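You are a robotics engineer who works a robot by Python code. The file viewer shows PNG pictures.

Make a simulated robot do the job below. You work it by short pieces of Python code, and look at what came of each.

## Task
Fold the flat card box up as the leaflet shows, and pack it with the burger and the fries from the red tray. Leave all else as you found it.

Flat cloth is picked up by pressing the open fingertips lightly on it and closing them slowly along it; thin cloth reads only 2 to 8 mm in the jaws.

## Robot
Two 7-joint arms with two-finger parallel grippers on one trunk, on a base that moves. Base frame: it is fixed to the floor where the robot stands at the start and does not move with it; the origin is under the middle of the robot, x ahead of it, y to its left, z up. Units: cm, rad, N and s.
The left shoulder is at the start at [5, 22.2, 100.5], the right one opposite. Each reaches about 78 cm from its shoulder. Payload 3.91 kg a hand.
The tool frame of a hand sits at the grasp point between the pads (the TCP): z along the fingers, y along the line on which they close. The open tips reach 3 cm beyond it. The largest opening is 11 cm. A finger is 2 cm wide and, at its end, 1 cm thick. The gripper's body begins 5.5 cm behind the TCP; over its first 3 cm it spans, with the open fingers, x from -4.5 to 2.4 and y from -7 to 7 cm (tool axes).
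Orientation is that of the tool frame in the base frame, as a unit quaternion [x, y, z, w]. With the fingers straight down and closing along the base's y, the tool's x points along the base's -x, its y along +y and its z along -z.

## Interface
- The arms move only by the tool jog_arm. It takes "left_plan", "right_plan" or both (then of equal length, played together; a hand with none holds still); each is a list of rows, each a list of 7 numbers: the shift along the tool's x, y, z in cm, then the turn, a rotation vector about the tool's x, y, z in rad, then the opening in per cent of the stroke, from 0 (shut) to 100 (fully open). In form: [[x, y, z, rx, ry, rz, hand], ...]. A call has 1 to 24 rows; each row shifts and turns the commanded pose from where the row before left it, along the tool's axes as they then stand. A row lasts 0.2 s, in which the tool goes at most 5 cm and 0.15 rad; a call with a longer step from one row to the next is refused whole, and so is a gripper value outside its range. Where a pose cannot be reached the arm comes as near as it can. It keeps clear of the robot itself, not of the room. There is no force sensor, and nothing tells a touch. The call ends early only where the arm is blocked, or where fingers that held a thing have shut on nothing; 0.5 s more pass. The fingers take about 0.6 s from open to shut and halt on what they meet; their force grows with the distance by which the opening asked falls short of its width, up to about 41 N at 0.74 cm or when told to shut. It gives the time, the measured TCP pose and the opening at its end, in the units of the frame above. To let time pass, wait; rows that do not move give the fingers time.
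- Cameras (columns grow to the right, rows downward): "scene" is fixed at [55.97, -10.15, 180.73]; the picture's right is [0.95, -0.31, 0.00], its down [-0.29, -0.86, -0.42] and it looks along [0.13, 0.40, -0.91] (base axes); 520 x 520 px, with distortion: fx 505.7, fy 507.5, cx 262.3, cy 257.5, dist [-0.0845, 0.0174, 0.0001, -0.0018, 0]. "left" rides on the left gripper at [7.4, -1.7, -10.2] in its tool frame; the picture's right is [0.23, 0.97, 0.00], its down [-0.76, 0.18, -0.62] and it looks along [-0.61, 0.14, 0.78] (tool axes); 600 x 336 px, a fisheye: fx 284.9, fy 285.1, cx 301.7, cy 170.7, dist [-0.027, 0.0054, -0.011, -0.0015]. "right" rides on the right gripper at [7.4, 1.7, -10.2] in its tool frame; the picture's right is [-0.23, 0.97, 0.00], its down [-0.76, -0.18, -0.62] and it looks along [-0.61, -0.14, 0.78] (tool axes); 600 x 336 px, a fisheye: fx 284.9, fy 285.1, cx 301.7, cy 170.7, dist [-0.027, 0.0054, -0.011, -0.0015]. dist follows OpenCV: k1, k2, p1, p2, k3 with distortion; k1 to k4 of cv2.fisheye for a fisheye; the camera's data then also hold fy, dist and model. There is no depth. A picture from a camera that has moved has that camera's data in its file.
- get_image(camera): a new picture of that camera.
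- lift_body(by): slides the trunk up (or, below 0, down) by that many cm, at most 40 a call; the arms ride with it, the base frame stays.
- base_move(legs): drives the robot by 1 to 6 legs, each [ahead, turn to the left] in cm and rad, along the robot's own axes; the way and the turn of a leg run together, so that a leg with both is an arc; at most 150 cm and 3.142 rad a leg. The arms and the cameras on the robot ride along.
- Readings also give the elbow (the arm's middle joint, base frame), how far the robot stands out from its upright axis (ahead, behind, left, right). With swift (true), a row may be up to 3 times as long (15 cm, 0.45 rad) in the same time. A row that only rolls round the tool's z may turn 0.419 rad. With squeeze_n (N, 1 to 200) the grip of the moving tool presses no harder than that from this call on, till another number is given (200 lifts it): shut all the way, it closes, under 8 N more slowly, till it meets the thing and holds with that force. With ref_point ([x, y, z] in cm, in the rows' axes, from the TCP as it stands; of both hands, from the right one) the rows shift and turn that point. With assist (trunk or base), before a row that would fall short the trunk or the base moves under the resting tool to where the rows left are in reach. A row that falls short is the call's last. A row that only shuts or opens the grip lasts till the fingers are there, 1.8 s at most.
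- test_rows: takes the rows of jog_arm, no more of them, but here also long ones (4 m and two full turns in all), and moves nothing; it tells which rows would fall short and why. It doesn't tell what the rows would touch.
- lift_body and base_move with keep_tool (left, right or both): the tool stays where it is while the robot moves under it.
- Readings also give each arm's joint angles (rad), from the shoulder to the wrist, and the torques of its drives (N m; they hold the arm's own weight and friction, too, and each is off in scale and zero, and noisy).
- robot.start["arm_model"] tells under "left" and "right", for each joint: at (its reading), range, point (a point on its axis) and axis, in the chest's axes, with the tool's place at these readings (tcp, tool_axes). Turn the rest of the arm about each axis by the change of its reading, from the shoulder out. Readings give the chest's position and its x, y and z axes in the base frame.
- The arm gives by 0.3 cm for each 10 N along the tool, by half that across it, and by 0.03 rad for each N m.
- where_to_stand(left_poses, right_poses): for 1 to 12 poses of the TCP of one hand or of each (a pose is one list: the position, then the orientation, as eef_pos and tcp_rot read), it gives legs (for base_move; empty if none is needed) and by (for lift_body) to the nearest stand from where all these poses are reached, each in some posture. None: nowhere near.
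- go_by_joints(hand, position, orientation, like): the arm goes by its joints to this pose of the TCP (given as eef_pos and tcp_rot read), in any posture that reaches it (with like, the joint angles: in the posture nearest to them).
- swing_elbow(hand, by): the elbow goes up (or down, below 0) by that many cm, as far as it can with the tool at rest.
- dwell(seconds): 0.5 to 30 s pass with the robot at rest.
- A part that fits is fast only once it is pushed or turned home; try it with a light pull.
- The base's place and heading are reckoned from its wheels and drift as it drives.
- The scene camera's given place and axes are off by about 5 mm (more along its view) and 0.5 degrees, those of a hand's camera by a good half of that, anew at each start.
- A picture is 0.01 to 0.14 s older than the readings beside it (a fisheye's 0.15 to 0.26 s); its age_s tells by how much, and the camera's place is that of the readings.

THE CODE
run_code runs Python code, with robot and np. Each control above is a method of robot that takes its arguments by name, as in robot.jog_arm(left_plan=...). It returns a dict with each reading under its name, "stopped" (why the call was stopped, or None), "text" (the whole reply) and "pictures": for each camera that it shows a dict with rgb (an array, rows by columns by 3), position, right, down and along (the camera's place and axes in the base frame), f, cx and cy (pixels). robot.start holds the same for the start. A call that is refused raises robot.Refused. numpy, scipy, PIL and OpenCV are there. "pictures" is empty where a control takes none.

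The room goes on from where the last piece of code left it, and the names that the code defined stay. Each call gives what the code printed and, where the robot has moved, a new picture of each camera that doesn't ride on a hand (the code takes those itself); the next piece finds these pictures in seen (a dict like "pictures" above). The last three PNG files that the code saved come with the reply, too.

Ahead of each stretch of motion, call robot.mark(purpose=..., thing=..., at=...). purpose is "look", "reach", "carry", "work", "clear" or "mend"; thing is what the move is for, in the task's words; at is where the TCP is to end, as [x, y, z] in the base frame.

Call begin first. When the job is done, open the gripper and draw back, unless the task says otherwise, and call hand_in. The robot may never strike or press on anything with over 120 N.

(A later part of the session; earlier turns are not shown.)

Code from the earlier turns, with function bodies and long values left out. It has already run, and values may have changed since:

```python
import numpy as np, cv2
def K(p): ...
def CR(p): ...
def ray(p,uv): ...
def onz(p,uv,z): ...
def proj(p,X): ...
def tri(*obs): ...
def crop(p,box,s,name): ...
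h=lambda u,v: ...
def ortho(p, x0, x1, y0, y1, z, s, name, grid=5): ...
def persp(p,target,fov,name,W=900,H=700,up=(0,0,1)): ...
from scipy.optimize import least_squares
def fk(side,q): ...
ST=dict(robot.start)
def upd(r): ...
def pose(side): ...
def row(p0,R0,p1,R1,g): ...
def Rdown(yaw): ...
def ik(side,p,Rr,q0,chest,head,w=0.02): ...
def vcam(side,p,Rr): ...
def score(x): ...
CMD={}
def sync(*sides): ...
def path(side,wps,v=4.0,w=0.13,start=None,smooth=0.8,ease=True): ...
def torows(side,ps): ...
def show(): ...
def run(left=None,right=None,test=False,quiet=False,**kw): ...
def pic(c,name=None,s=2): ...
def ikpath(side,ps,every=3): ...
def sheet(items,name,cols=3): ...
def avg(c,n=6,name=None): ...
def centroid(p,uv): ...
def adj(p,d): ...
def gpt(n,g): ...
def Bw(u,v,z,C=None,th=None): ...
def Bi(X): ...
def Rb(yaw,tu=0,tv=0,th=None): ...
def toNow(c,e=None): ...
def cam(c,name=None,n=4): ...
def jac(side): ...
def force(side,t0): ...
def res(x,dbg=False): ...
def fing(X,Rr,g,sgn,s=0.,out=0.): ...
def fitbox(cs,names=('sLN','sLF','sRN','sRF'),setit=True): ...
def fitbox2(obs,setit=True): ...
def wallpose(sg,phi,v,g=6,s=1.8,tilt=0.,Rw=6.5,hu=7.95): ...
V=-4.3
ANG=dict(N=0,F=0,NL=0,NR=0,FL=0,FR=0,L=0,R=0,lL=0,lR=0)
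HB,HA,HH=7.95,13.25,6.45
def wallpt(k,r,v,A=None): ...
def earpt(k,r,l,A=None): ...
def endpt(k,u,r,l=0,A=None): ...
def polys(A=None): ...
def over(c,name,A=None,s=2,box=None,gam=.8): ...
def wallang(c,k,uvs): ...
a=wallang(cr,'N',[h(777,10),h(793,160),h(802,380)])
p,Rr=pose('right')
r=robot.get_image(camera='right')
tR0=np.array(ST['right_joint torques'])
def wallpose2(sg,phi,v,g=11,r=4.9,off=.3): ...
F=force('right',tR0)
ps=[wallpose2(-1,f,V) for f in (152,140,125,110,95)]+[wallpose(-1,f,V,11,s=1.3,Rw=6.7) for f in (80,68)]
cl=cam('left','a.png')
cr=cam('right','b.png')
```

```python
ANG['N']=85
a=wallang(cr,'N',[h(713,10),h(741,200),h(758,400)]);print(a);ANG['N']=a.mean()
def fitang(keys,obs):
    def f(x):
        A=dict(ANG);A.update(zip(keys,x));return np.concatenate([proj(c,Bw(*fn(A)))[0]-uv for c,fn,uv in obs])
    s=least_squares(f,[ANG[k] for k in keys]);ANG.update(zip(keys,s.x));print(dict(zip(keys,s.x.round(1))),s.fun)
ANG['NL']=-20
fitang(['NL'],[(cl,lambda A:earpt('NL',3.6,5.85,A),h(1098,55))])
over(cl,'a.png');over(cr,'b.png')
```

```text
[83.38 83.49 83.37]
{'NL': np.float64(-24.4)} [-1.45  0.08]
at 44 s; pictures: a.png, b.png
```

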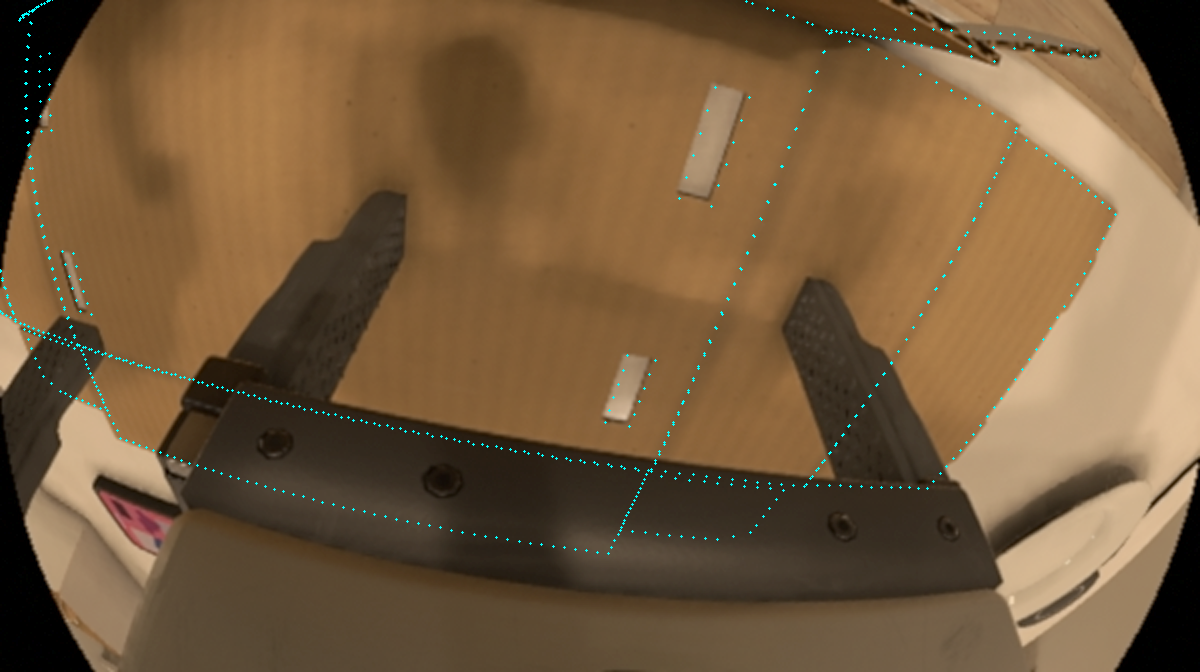

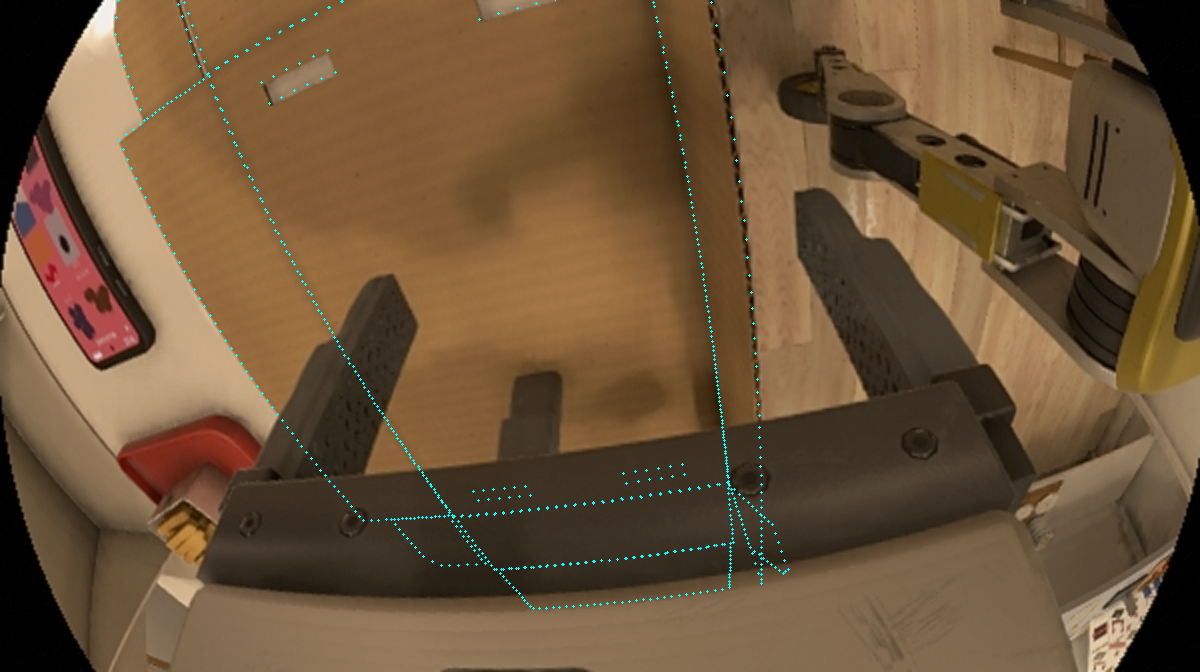

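```python
keep=dict(ANG);ANG.update(N=153,NL=0)
fitang(['N','NL'],[(cl,lambda A:wallpt('N',HH,13.14,A),h(787,294)),(cl,lambda A:earpt('NL',3.6,5.85,A),h(1047,232)),(cl,lambda A:earpt('NL',.3,5.85,A),h(1053,100)),(cl,lambda A:earpt('NL',4.35,4.5,A),h(1003,248)),(cl,lambda A:earpt('NL',4.35,0,A),h(806,200))])
ANG.update(keep)
cs=cam('scene');over(cs,'a.png',s=4,box=(90,160,310,450))
```

```text
{'N': np.float64(148.1), 'NL': np.float64(-28.0)} [ 0.47  0.56  0.76 -1.81 -0.73 -1.49 -3.87 -1.01 -0.64  0.6 ]
at 44 s; pictures: a.png
```

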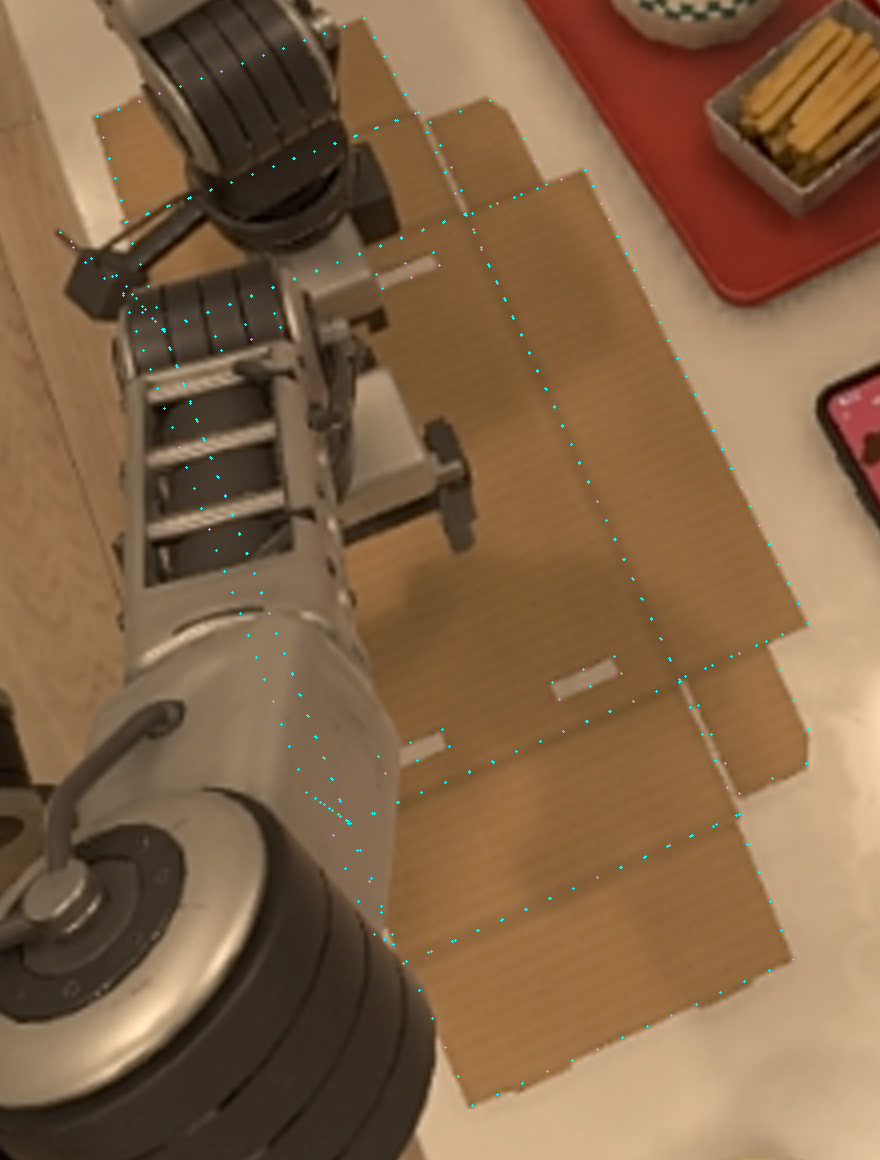

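```python
V=-4.0
wp=[fing(Bw(1.0,V,8.2),Rb(90),11,-1),fing(Bw(5,V,8.2),Rb(90),11,-1),fing(Bw(14.8,V,2.5),Rb(90,-1.5),11,-1),fing(Bw(15.2,V,.4),Rb(90,-1.5),11,-1)]
ps=path('right',wp,v=2.6,smooth=.6)
run(right=ps,test=True)
robot.mark(purpose='reach',thing='far long wall of the card box',at=ps[-1][0].tolist())
run(right=ps);tR0=np.array(ST['right_joint torques'])
cr=cam('right');over(cr,'a.png')
run(right=[fing(Bw(15.15,V,z),Rb(90,-1.5),11,-1) for z in (-.05,-.45)]);print(force('right',tR0))
cr=cam('right');cl=cam('left');over(cl,'b.png');sheet([(cr,(150,100,260,190),9)],'c.png',1)
```

```text
TEST 10 every row is in reach
left [53.04 38.58 95.06] err [ 0.03 -0.06  0.56] rot err [0.001, -0.01, -0.006] gap 10.96 q [ 1.73  0.48 -2.07  1.85  1.59 -1.13  1.34] tau [ 3.9  -2.39  1.4   0.67  0.27  0.56 -0.14]
right [64.88 25.97 95.77] err [-0.05 -0.07 -0.02] rot err [-0.003, -0.003, -0.002] gap 11.0 q [ 1.72  0.11 -2.15  1.18  1.99 -1.14 -0.67] tau [14.75  0.37  3.26 -1.33 -0.03  0.05  0.12]
t 47.0 chest [13.55, 25.07, 123.0] base [13.56, 25.33, 0.095]
left [53.03 38.58 95.06] err [ 0.02 -0.06  0.56] rot err [0.001, -0.012, -0.006] gap 10.96 q [ 1.73  0.48 -2.07  1.84  1.59 -1.13  1.34] tau [ 3.75 -2.77  1.38  1.17  0.43  0.56 -0.18]
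right [64.76 26.04 95.13] err [-0.12  0.01  0.19] rot err [0.001, -0.001, 0.002] gap 10.96 q [ 1.71  0.11 -2.15  1.18  1.98 -1.13 -0.67] tau [13.81 -0.17  2.78 -1.72 -0.27  0.43  0.1 ]
t 47.6 chest [13.74, 25.07, 122.95] base [13.56, 25.32, 0.095]
[ 2.37  1.83 -3.73]
at 48 s; pictures: scene, a.png, b.png, c.png
```

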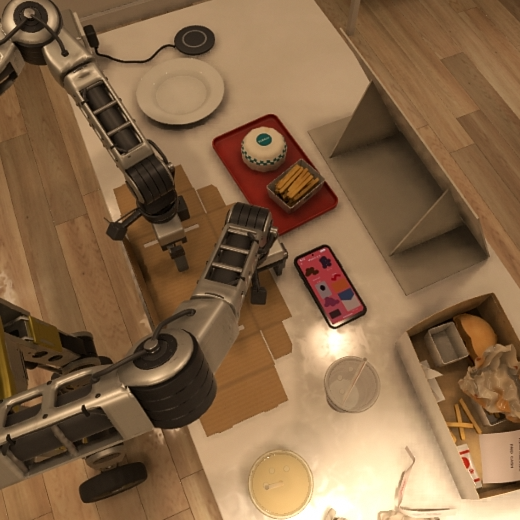

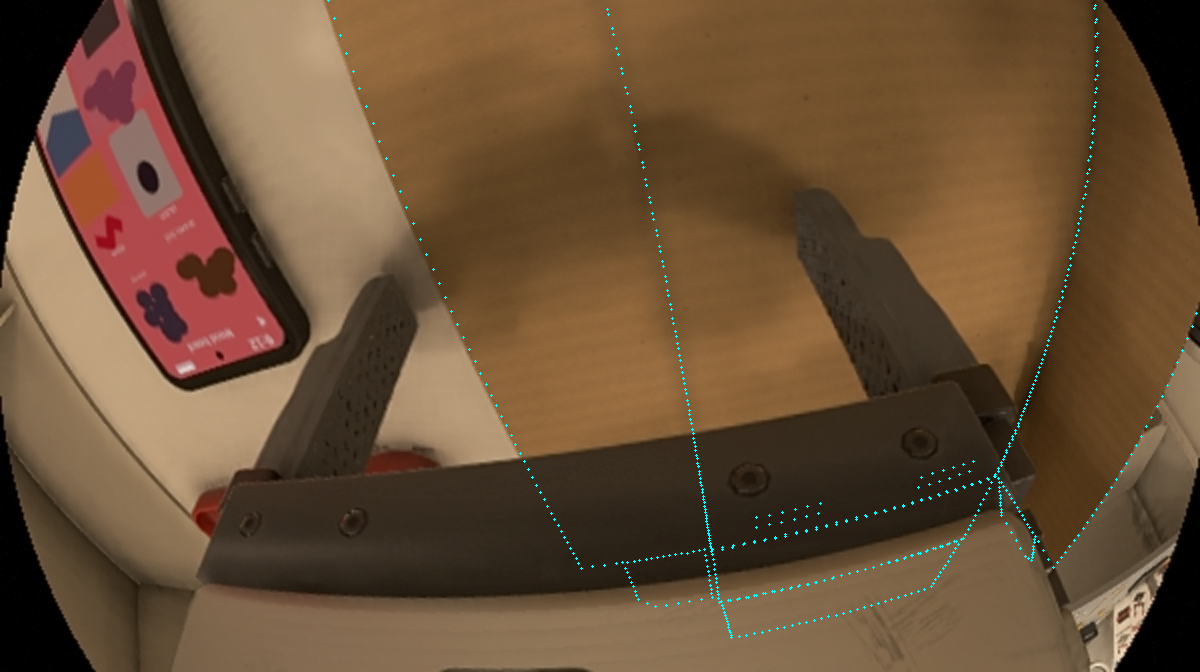

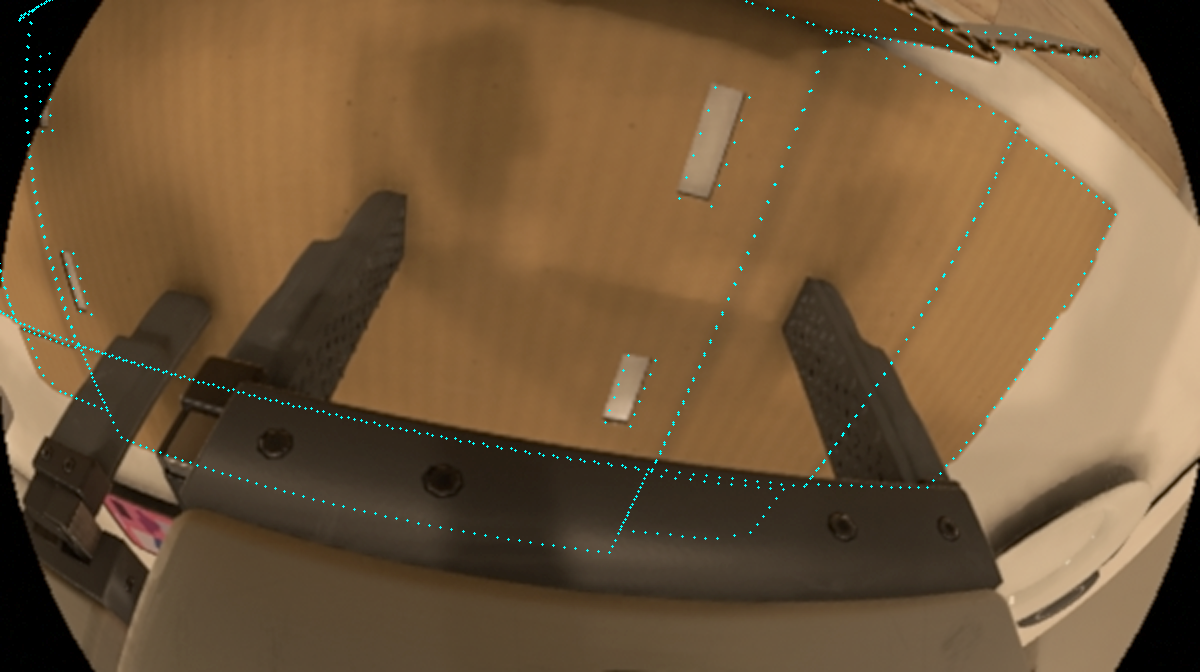

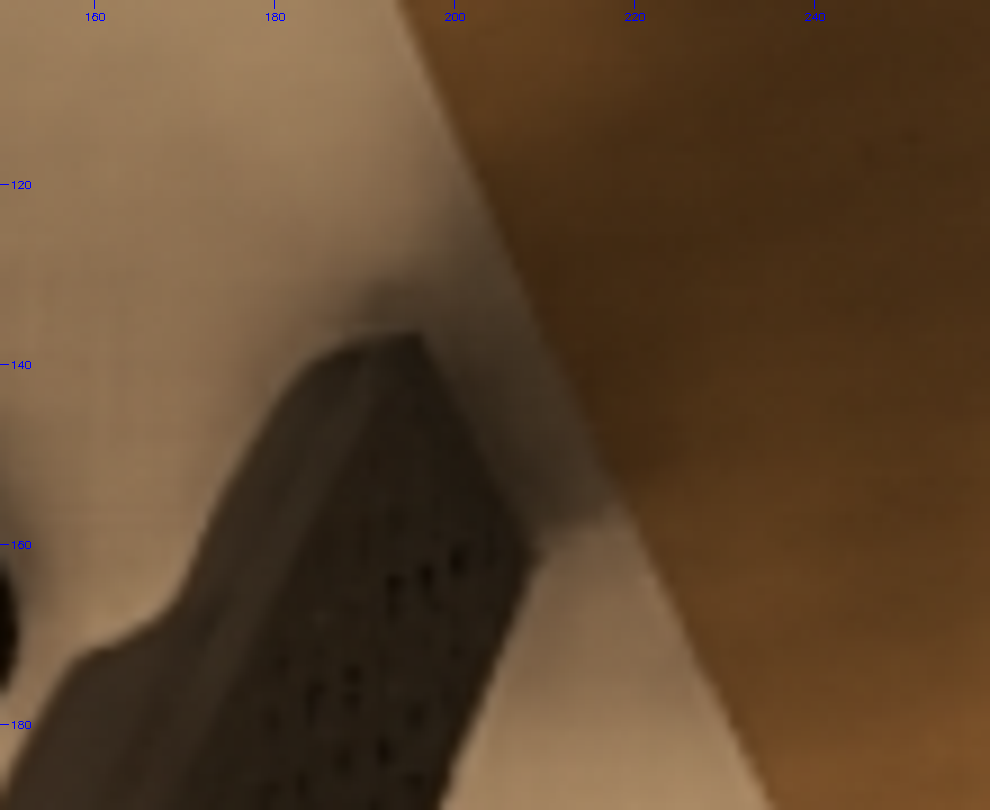

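```python
robot.mark(purpose='work',thing='far long wall of the card box',at=wallpose2(1,150,V)[0].tolist())
run(right=[fing(Bw(u,V,-.45),Rb(90,-1.5),11,-1) for u in (14.7,14.3,14.05)]);print(force('right',tR0))
c1=cam('right')
def edgepose(phi,Rw,tilt,s=.15,g=11):
    a=np.radians(phi);return fing(Bw(HB+Rw*np.cos(a),V,-.1+Rw*np.sin(a)),Rb(90,-tilt),g,-1,s)
ps=[edgepose(f,r_,t) for f,r_,t in ((0,6.05,1.5),(3,6.03,4),(7,6.0,9),(12,6.0,14),(18,5.98,18),(24,5.96,20),(30,5.95,21))]
run(right=ps,test=True)
run(right=ps);print(force('right',tR0))
cr=cam('right','a.png');cl=cam('left','b.png');sheet([(c1,(150,100,260,190),6),(cr,(150,100,260,190),6)],'c.png',2)
```

```text
left [53.04 38.58 95.06] err [ 0.03 -0.06  0.56] rot err [0.001, -0.01, -0.004] gap 10.96 q [ 1.73  0.48 -2.07  1.85  1.59 -1.13  1.34] tau [ 4.07 -1.99  1.36  0.87  0.23  0.54 -0.16]
right [64.25 25.91 95.12] err [0.46 0.   0.18] rot err [0.011, -0.002, -0.001] gap 11.01 q [ 1.72  0.12 -2.16  1.23  1.96 -1.11 -0.62] tau [12.   -1.06  2.77  0.45  0.5  -0.5   0.2 ]
t 48.5 chest [13.64, 25.12, 122.97] base [13.56, 25.33, 0.095]
[-4.29  0.6  -3.42]
TEST 7 every row is in reach
left [53.02 38.56 95.06] err [ 0.01 -0.08  0.56] rot err [0.003, -0.012, -0.002] gap 10.96 q [ 1.73  0.48 -2.07  1.85  1.59 -1.13  1.34] tau [ 4.02 -1.21  1.44  0.83  0.21  0.65 -0.1 ]
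right [64.09 26.08 99.74] err [-0.07  0.13 -0.01] rot err [0.002, -0.001, 0.002] gap 11.01 q [ 1.64  0.   -2.02  0.78  2.18 -1.59 -0.9 ] tau [16.08  0.07  2.88 -1.11  0.11 -0.2   0.13]
t 50.3 chest [13.63, 25.11, 122.97] base [13.56, 25.33, 0.095]
[-1.19 -0.72  2.75]
at 50 s; pictures: scene, a.png, b.png, c.png
```

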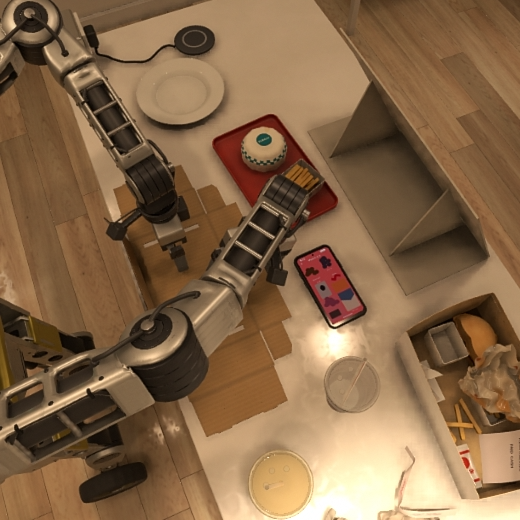

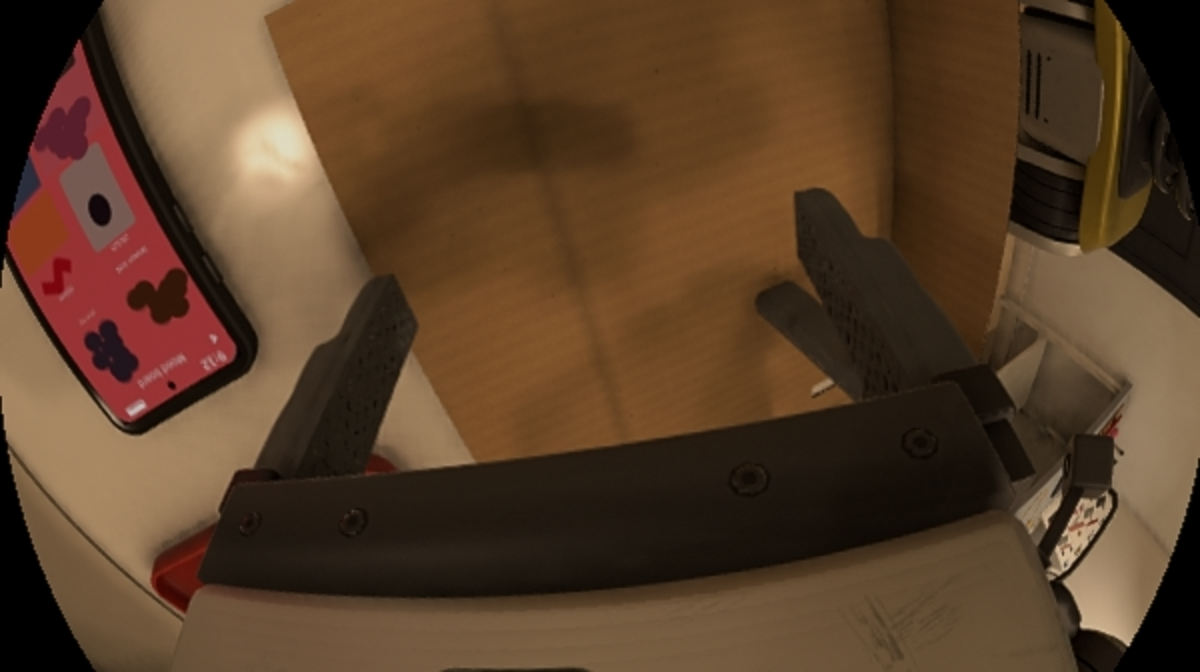

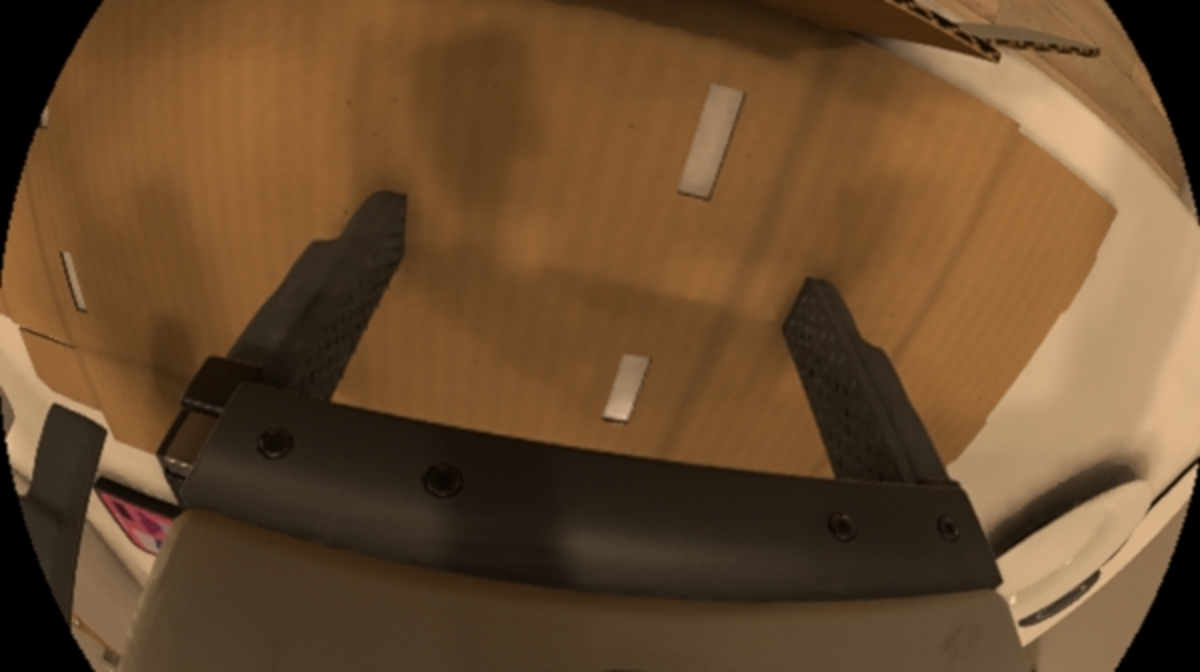

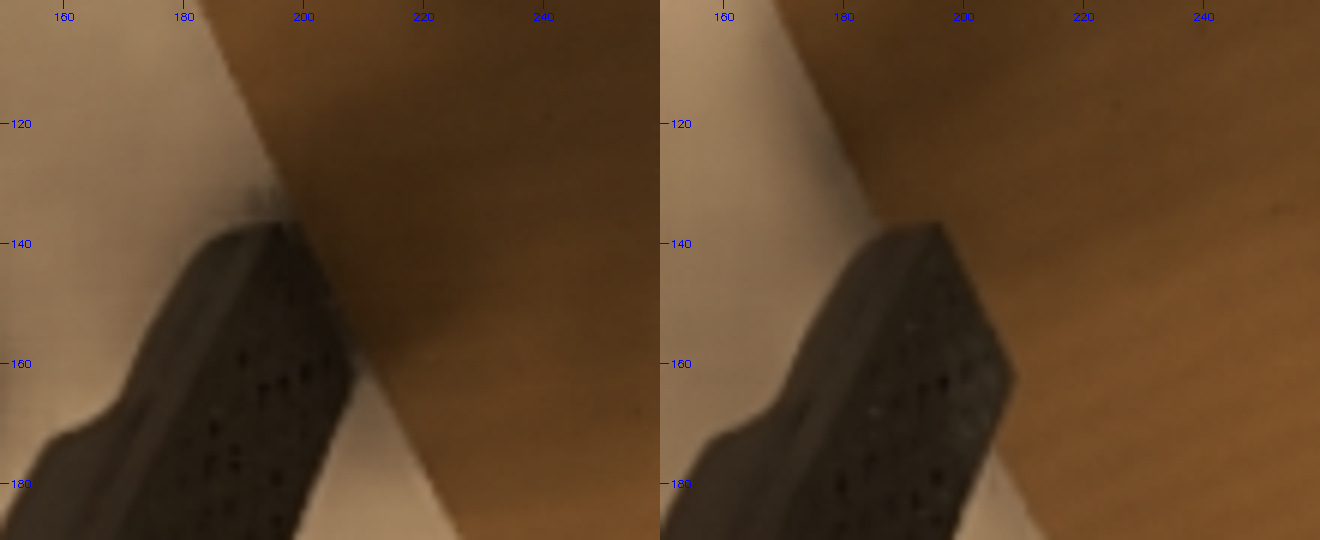

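```python
robot.mark(purpose='mend',thing='far long wall of the card box',at=fing(Bw(14.1,V,.5),Rb(90,-1),11,-1)[0].tolist())
Rf=Rb(90,-1.2)
ps=path('right',[fing(Bw(14.95,V,.7),Rf,11,-1)],v=2)+[fing(Bw(u,V,z),Rf,11,-1) for u,z in ((14.95,0),(14.9,-.5),(14.5,-.55),(14.1,-.55))]
run(right=ps);print(force('right',tR0));cc=[cam('right')]
for z in (-.15,.2):
    run(right=[fing(Bw(14.1,V,z),Rf,11,-1)]);print(force('right',tR0));cc.append(cam('right'))
sheet([(c,(170,110,240,190),6) for c in cc],'c.png',3);cl=cam('left','b.png')
```

```text
left [53.02 38.56 95.06] err [ 0.01 -0.08  0.56] rot err [0.003, -0.012, -0.002] gap 10.96 q [ 1.73  0.48 -2.07  1.85  1.59 -1.13  1.34] tau [ 4.17 -1.97  1.33  0.63  0.24  0.46 -0.06]
right [64.1  26.01 94.97] err [0.28 0.1  0.16] rot err [0.005, -0.002, 0.001] gap 11.01 q [ 1.72  0.13 -2.15  1.24  1.95 -1.11 -0.62] tau [11.95 -0.37  2.38  0.24  0.36 -0.37  0.17]
t 52.4 chest [13.63, 25.12, 122.93] base [13.56, 25.33, 0.095]
[-3.44 -0.27 -3.96]
left [53.02 38.55 95.06] err [ 0.01 -0.09  0.56] rot err [0.003, -0.01, -0.002] gap 10.96 q [ 1.74  0.48 -2.06  1.85  1.59 -1.13  1.34] tau [ 4.39 -1.77  1.37  0.57  0.22  0.33 -0.01]
right [63.99 25.94 95.24] err [0.17 0.03 0.03] rot err [-0.0, -0.003, 0.001] gap 11.01 q [ 1.74  0.12 -2.18  1.25  1.98 -1.1  -0.63] tau [14.51 -1.16  3.63 -0.79  0.42 -0.36 -0.02]
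t 52.9 chest [13.6, 25.11, 122.79] base [13.56, 25.33, 0.095]
[-2.25  1.42  0.49]
left [53.02 38.55 95.06] err [ 0.01 -0.09  0.56] rot err [0.003, -0.01, -0.002] gap 10.96 q [ 1.74  0.48 -2.07  1.85  1.59 -1.13  1.34] tau [ 4.04 -1.81  1.35  0.39  0.11  0.5  -0.05]
right [63.9  25.82 95.57] err [ 0.08 -0.09  0.01] rot err [-0.003, -0.003, -0.002] gap 11.01 q [ 1.75  0.13 -2.17  1.25  1.98 -1.11 -0.63] tau [14.76 -0.2   3.85 -0.79  0.34 -0.39  0.02]
t 53.4 chest [13.6, 25.1, 122.81] base [13.56, 25.33, 0.095]
[-2.45  0.1   1.66]
at 53 s; pictures: scene, c.png, b.png
```

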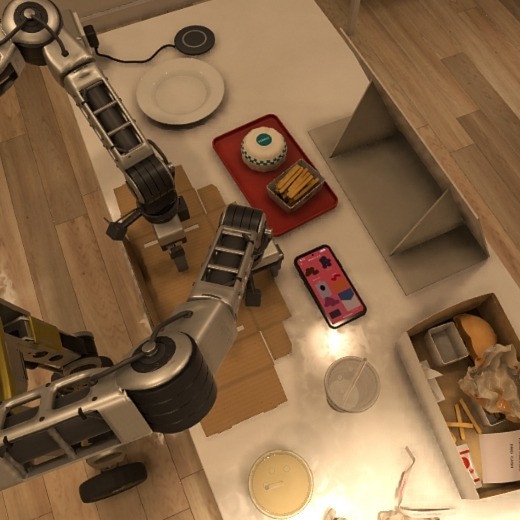

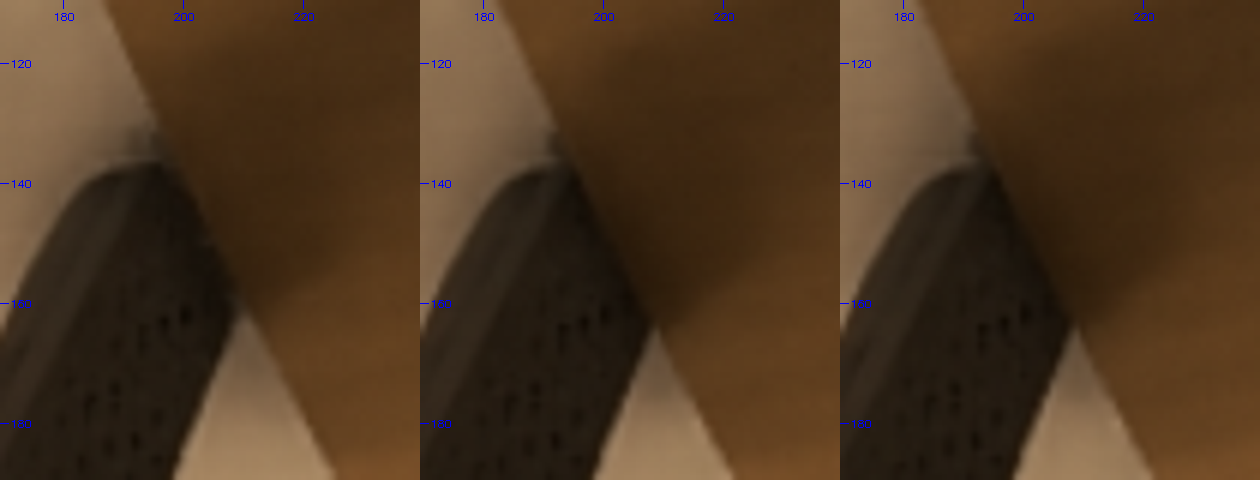

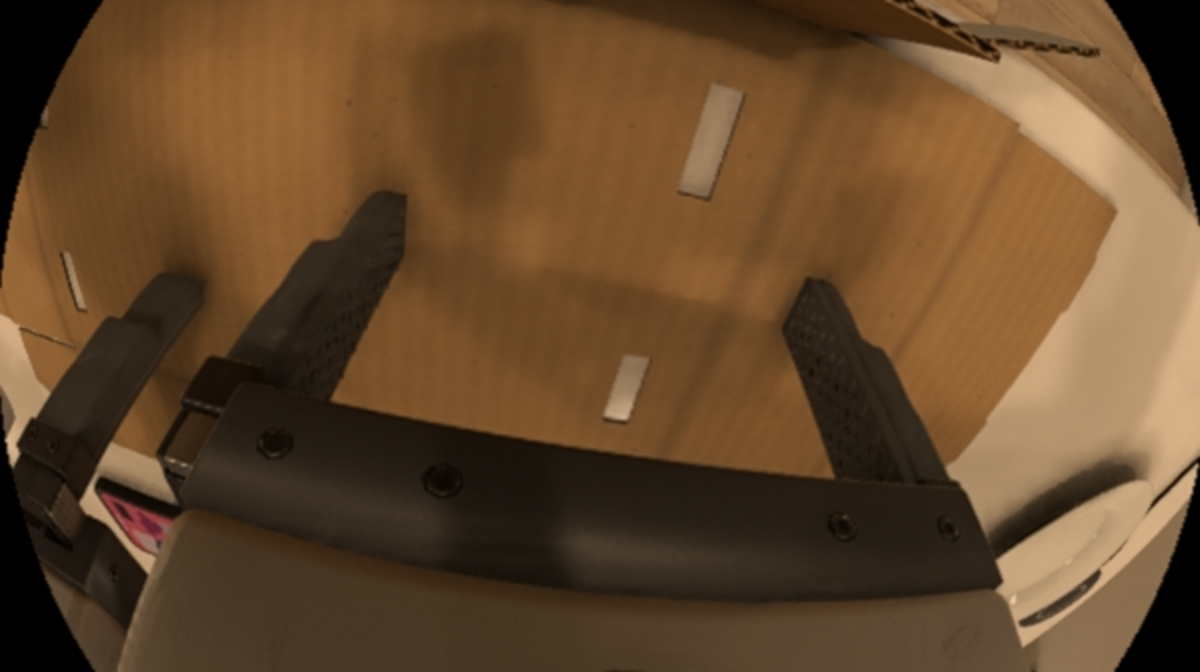

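```python
robot.mark(purpose='work',thing='far long wall of the card box',at=wallpose2(1,150,V)[0].tolist())
ps=[edgepose(f,r_,t,s=.05) for f,r_,t in ((5,6.08,1.2),(8,6.03,2),(12,6.0,4),(16,6.0,7),(20,5.98,10),(24,5.96,13))]
run(right=ps);print(force('right',tR0))
cr=cam('right','a.png');cl=cam('left','b.png');sheet([(cc[-1],(150,100,260,190),6),(cr,(150,100,260,190),6)],'c.png',2)
```

```text
left [53.17 38.45 95.15] err [ 0.16 -0.19  0.65] rot err [0.0, -0.008, 0.004] gap 10.96 q [ 1.74  0.48 -2.06  1.85  1.59 -1.13  1.33] tau [ 4.21 -1.14  1.27 -0.21  0.03  0.47  0.16]
right [64.24 25.85 98.62] err [ 0.37 -0.07 -0.06] rot err [-0.0, -0.002, 0.004] gap 11.01 q [ 1.71  0.08 -2.08  1.01  2.14 -1.39 -0.81] tau [14.88 -0.9   3.85 -0.71  0.55 -0.67  0.02]
t 55.1 chest [13.61, 25.09, 122.81] base [13.56, 25.32, 0.095]
[-3.49  0.6   2.09]
at 55 s; pictures: scene, a.png, b.png, c.png
```

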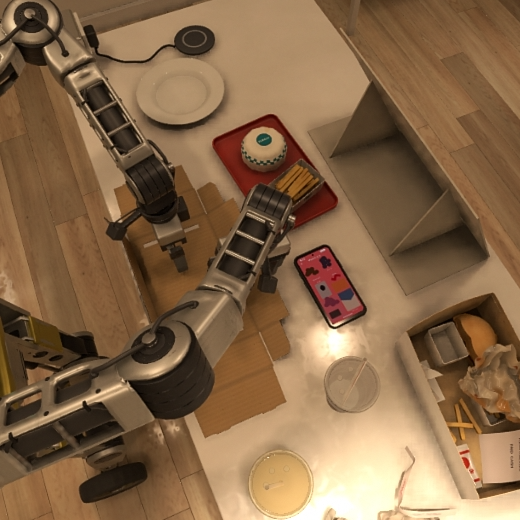

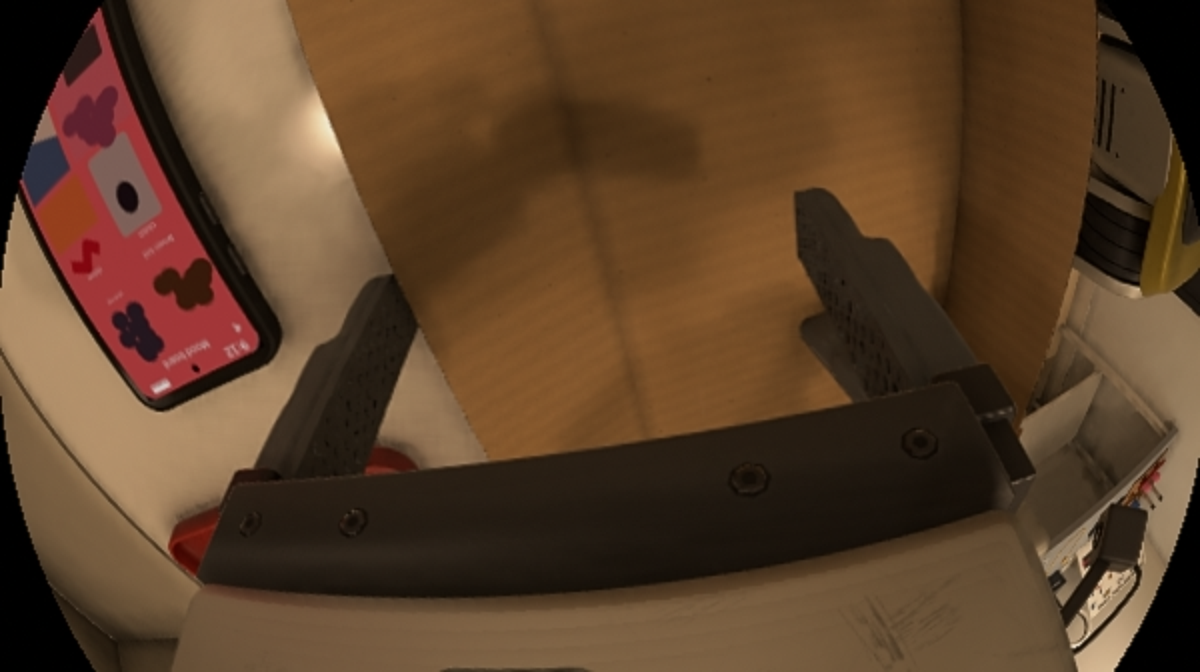

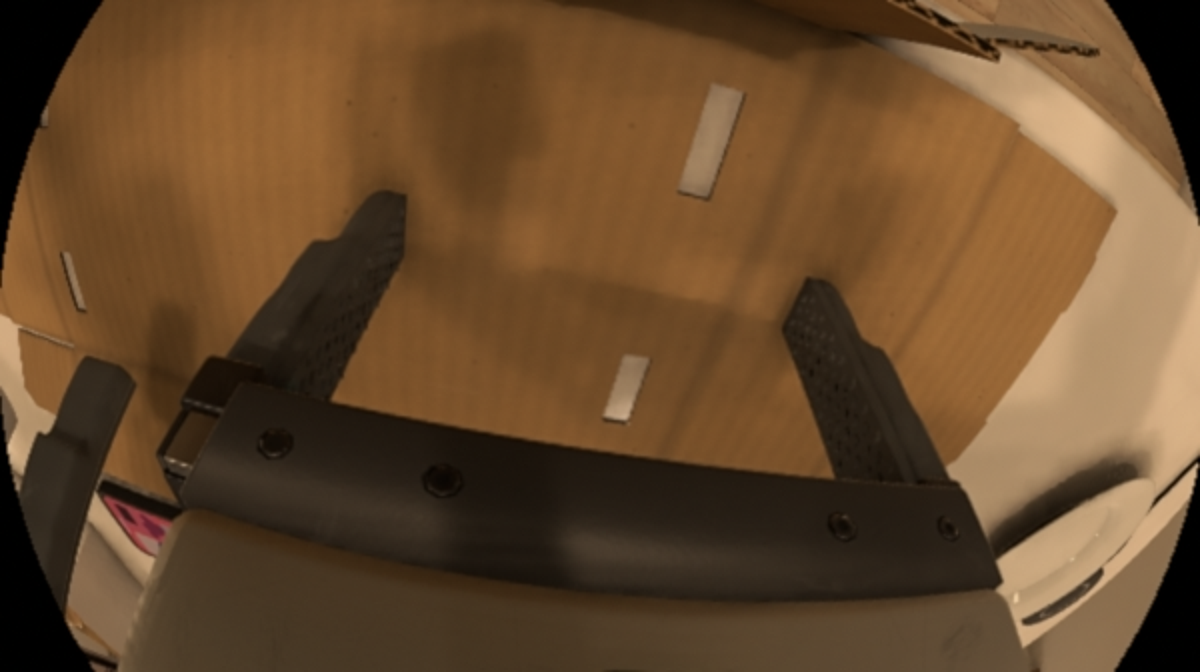

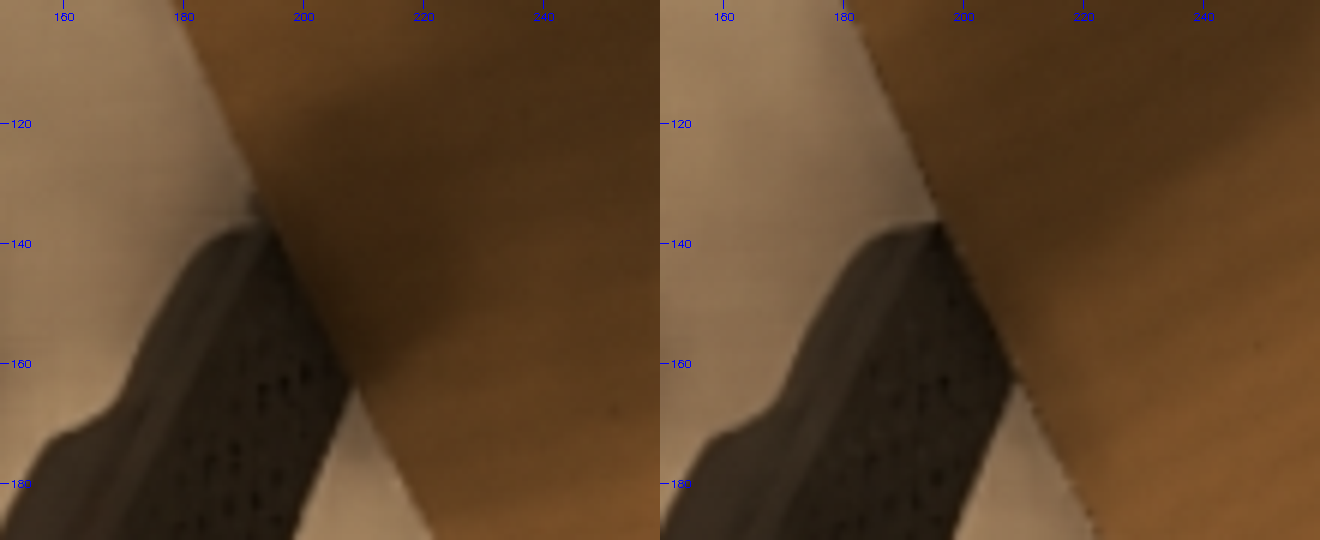

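```python
ps=[edgepose(f,r_,t,s=.05) for f,r_,t in ((29,5.98,11),(35,5.98,8),(42,5.97,4),(49,5.95,1),(56,5.85,0),(63,5.6,0),(71,5.25,0),(80,4.95,0))]
ps+=[wallpose2(1,f,V,g) for f,g in ((93,9.3),(104,7.6),(115,6),(126,6),(136,6))]
run(right=ps);print(force('right',tR0))
cr=cam('right','a.png');cl=cam('left','b.png')
```

```text
left [53.17 38.45 95.15] err [ 0.16 -0.19  0.65] rot err [0.0, -0.008, 0.004] gap 10.97 q [ 1.73  0.48 -2.07  1.85  1.59 -1.13  1.34] tau [ 4.26 -0.63  1.25  0.33  0.15  0.46  0.18]
right [56.87 25.03 98.78] err [ 0.03 -0.08 -0.02] rot err [0.003, 0.0, 0.001] gap 5.99 q [ 1.91  0.22 -2.18  1.66  1.91 -1.04 -0.35] tau [13.15  0.67  3.63 -1.09 -0.04  0.07  0.12]
t 57.9 chest [13.58, 25.02, 123.04] base [13.56, 25.33, 0.095]
[-0.13  0.98 -2.63]
at 58 s; pictures: scene, a.png, b.png
```

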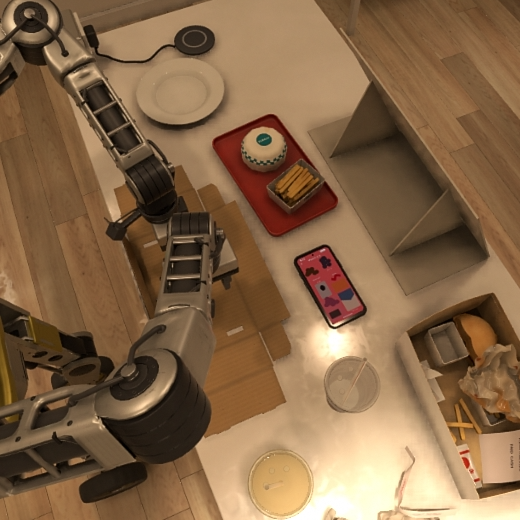

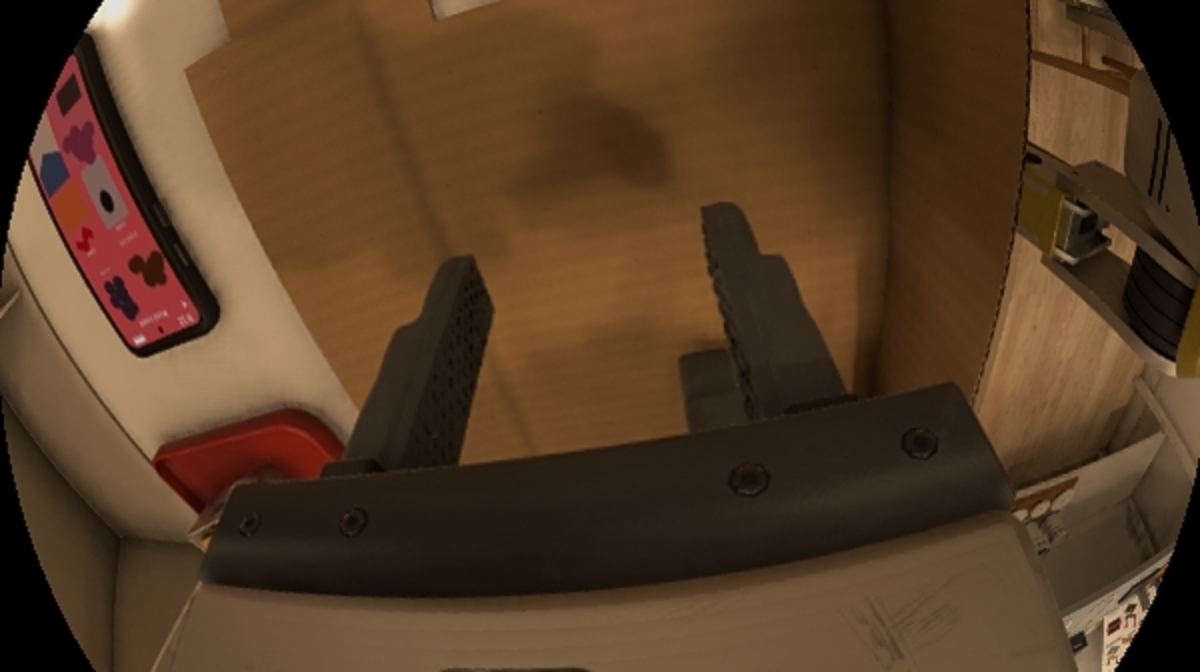

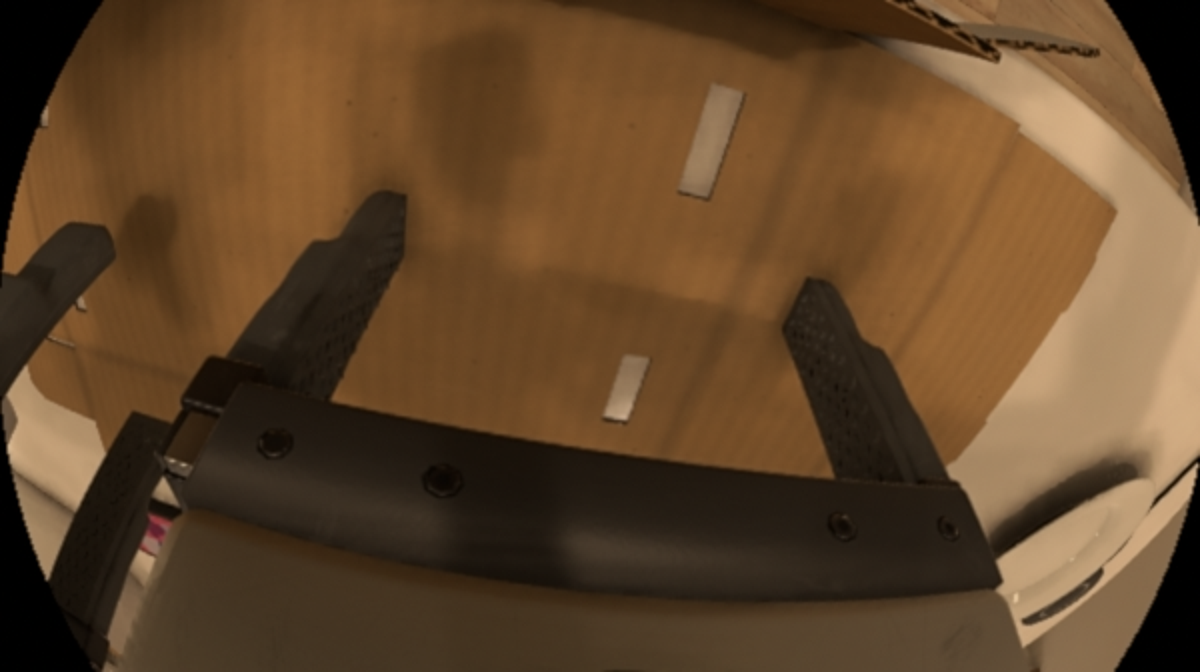

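```python
cs=cam('scene');ANG['F']=10
fitang(['F'],[(cr,lambda A:wallpt('F',HH,-13.14,A),h(184,70)),(cr,lambda A:earpt('FR',4.35,0,A),h(229,40)),(cl,lambda A:earpt('FR',4.35,0,A),h(95,421))])
print(wallang(cr,'N',[h(1028,50),h(1015,220),h(985,380)]))
over(cr,'a.png');over(cl,'b.png');over(cs,'c.png',s=4,box=(90,160,310,450))
```

```text
{'F': np.float64(1.4)} [ 0.29  3.55 -2.24  5.6   7.64 -2.65]
[80.37 80.62 78.35]
at 58 s; pictures: a.png, b.png, c.png
```

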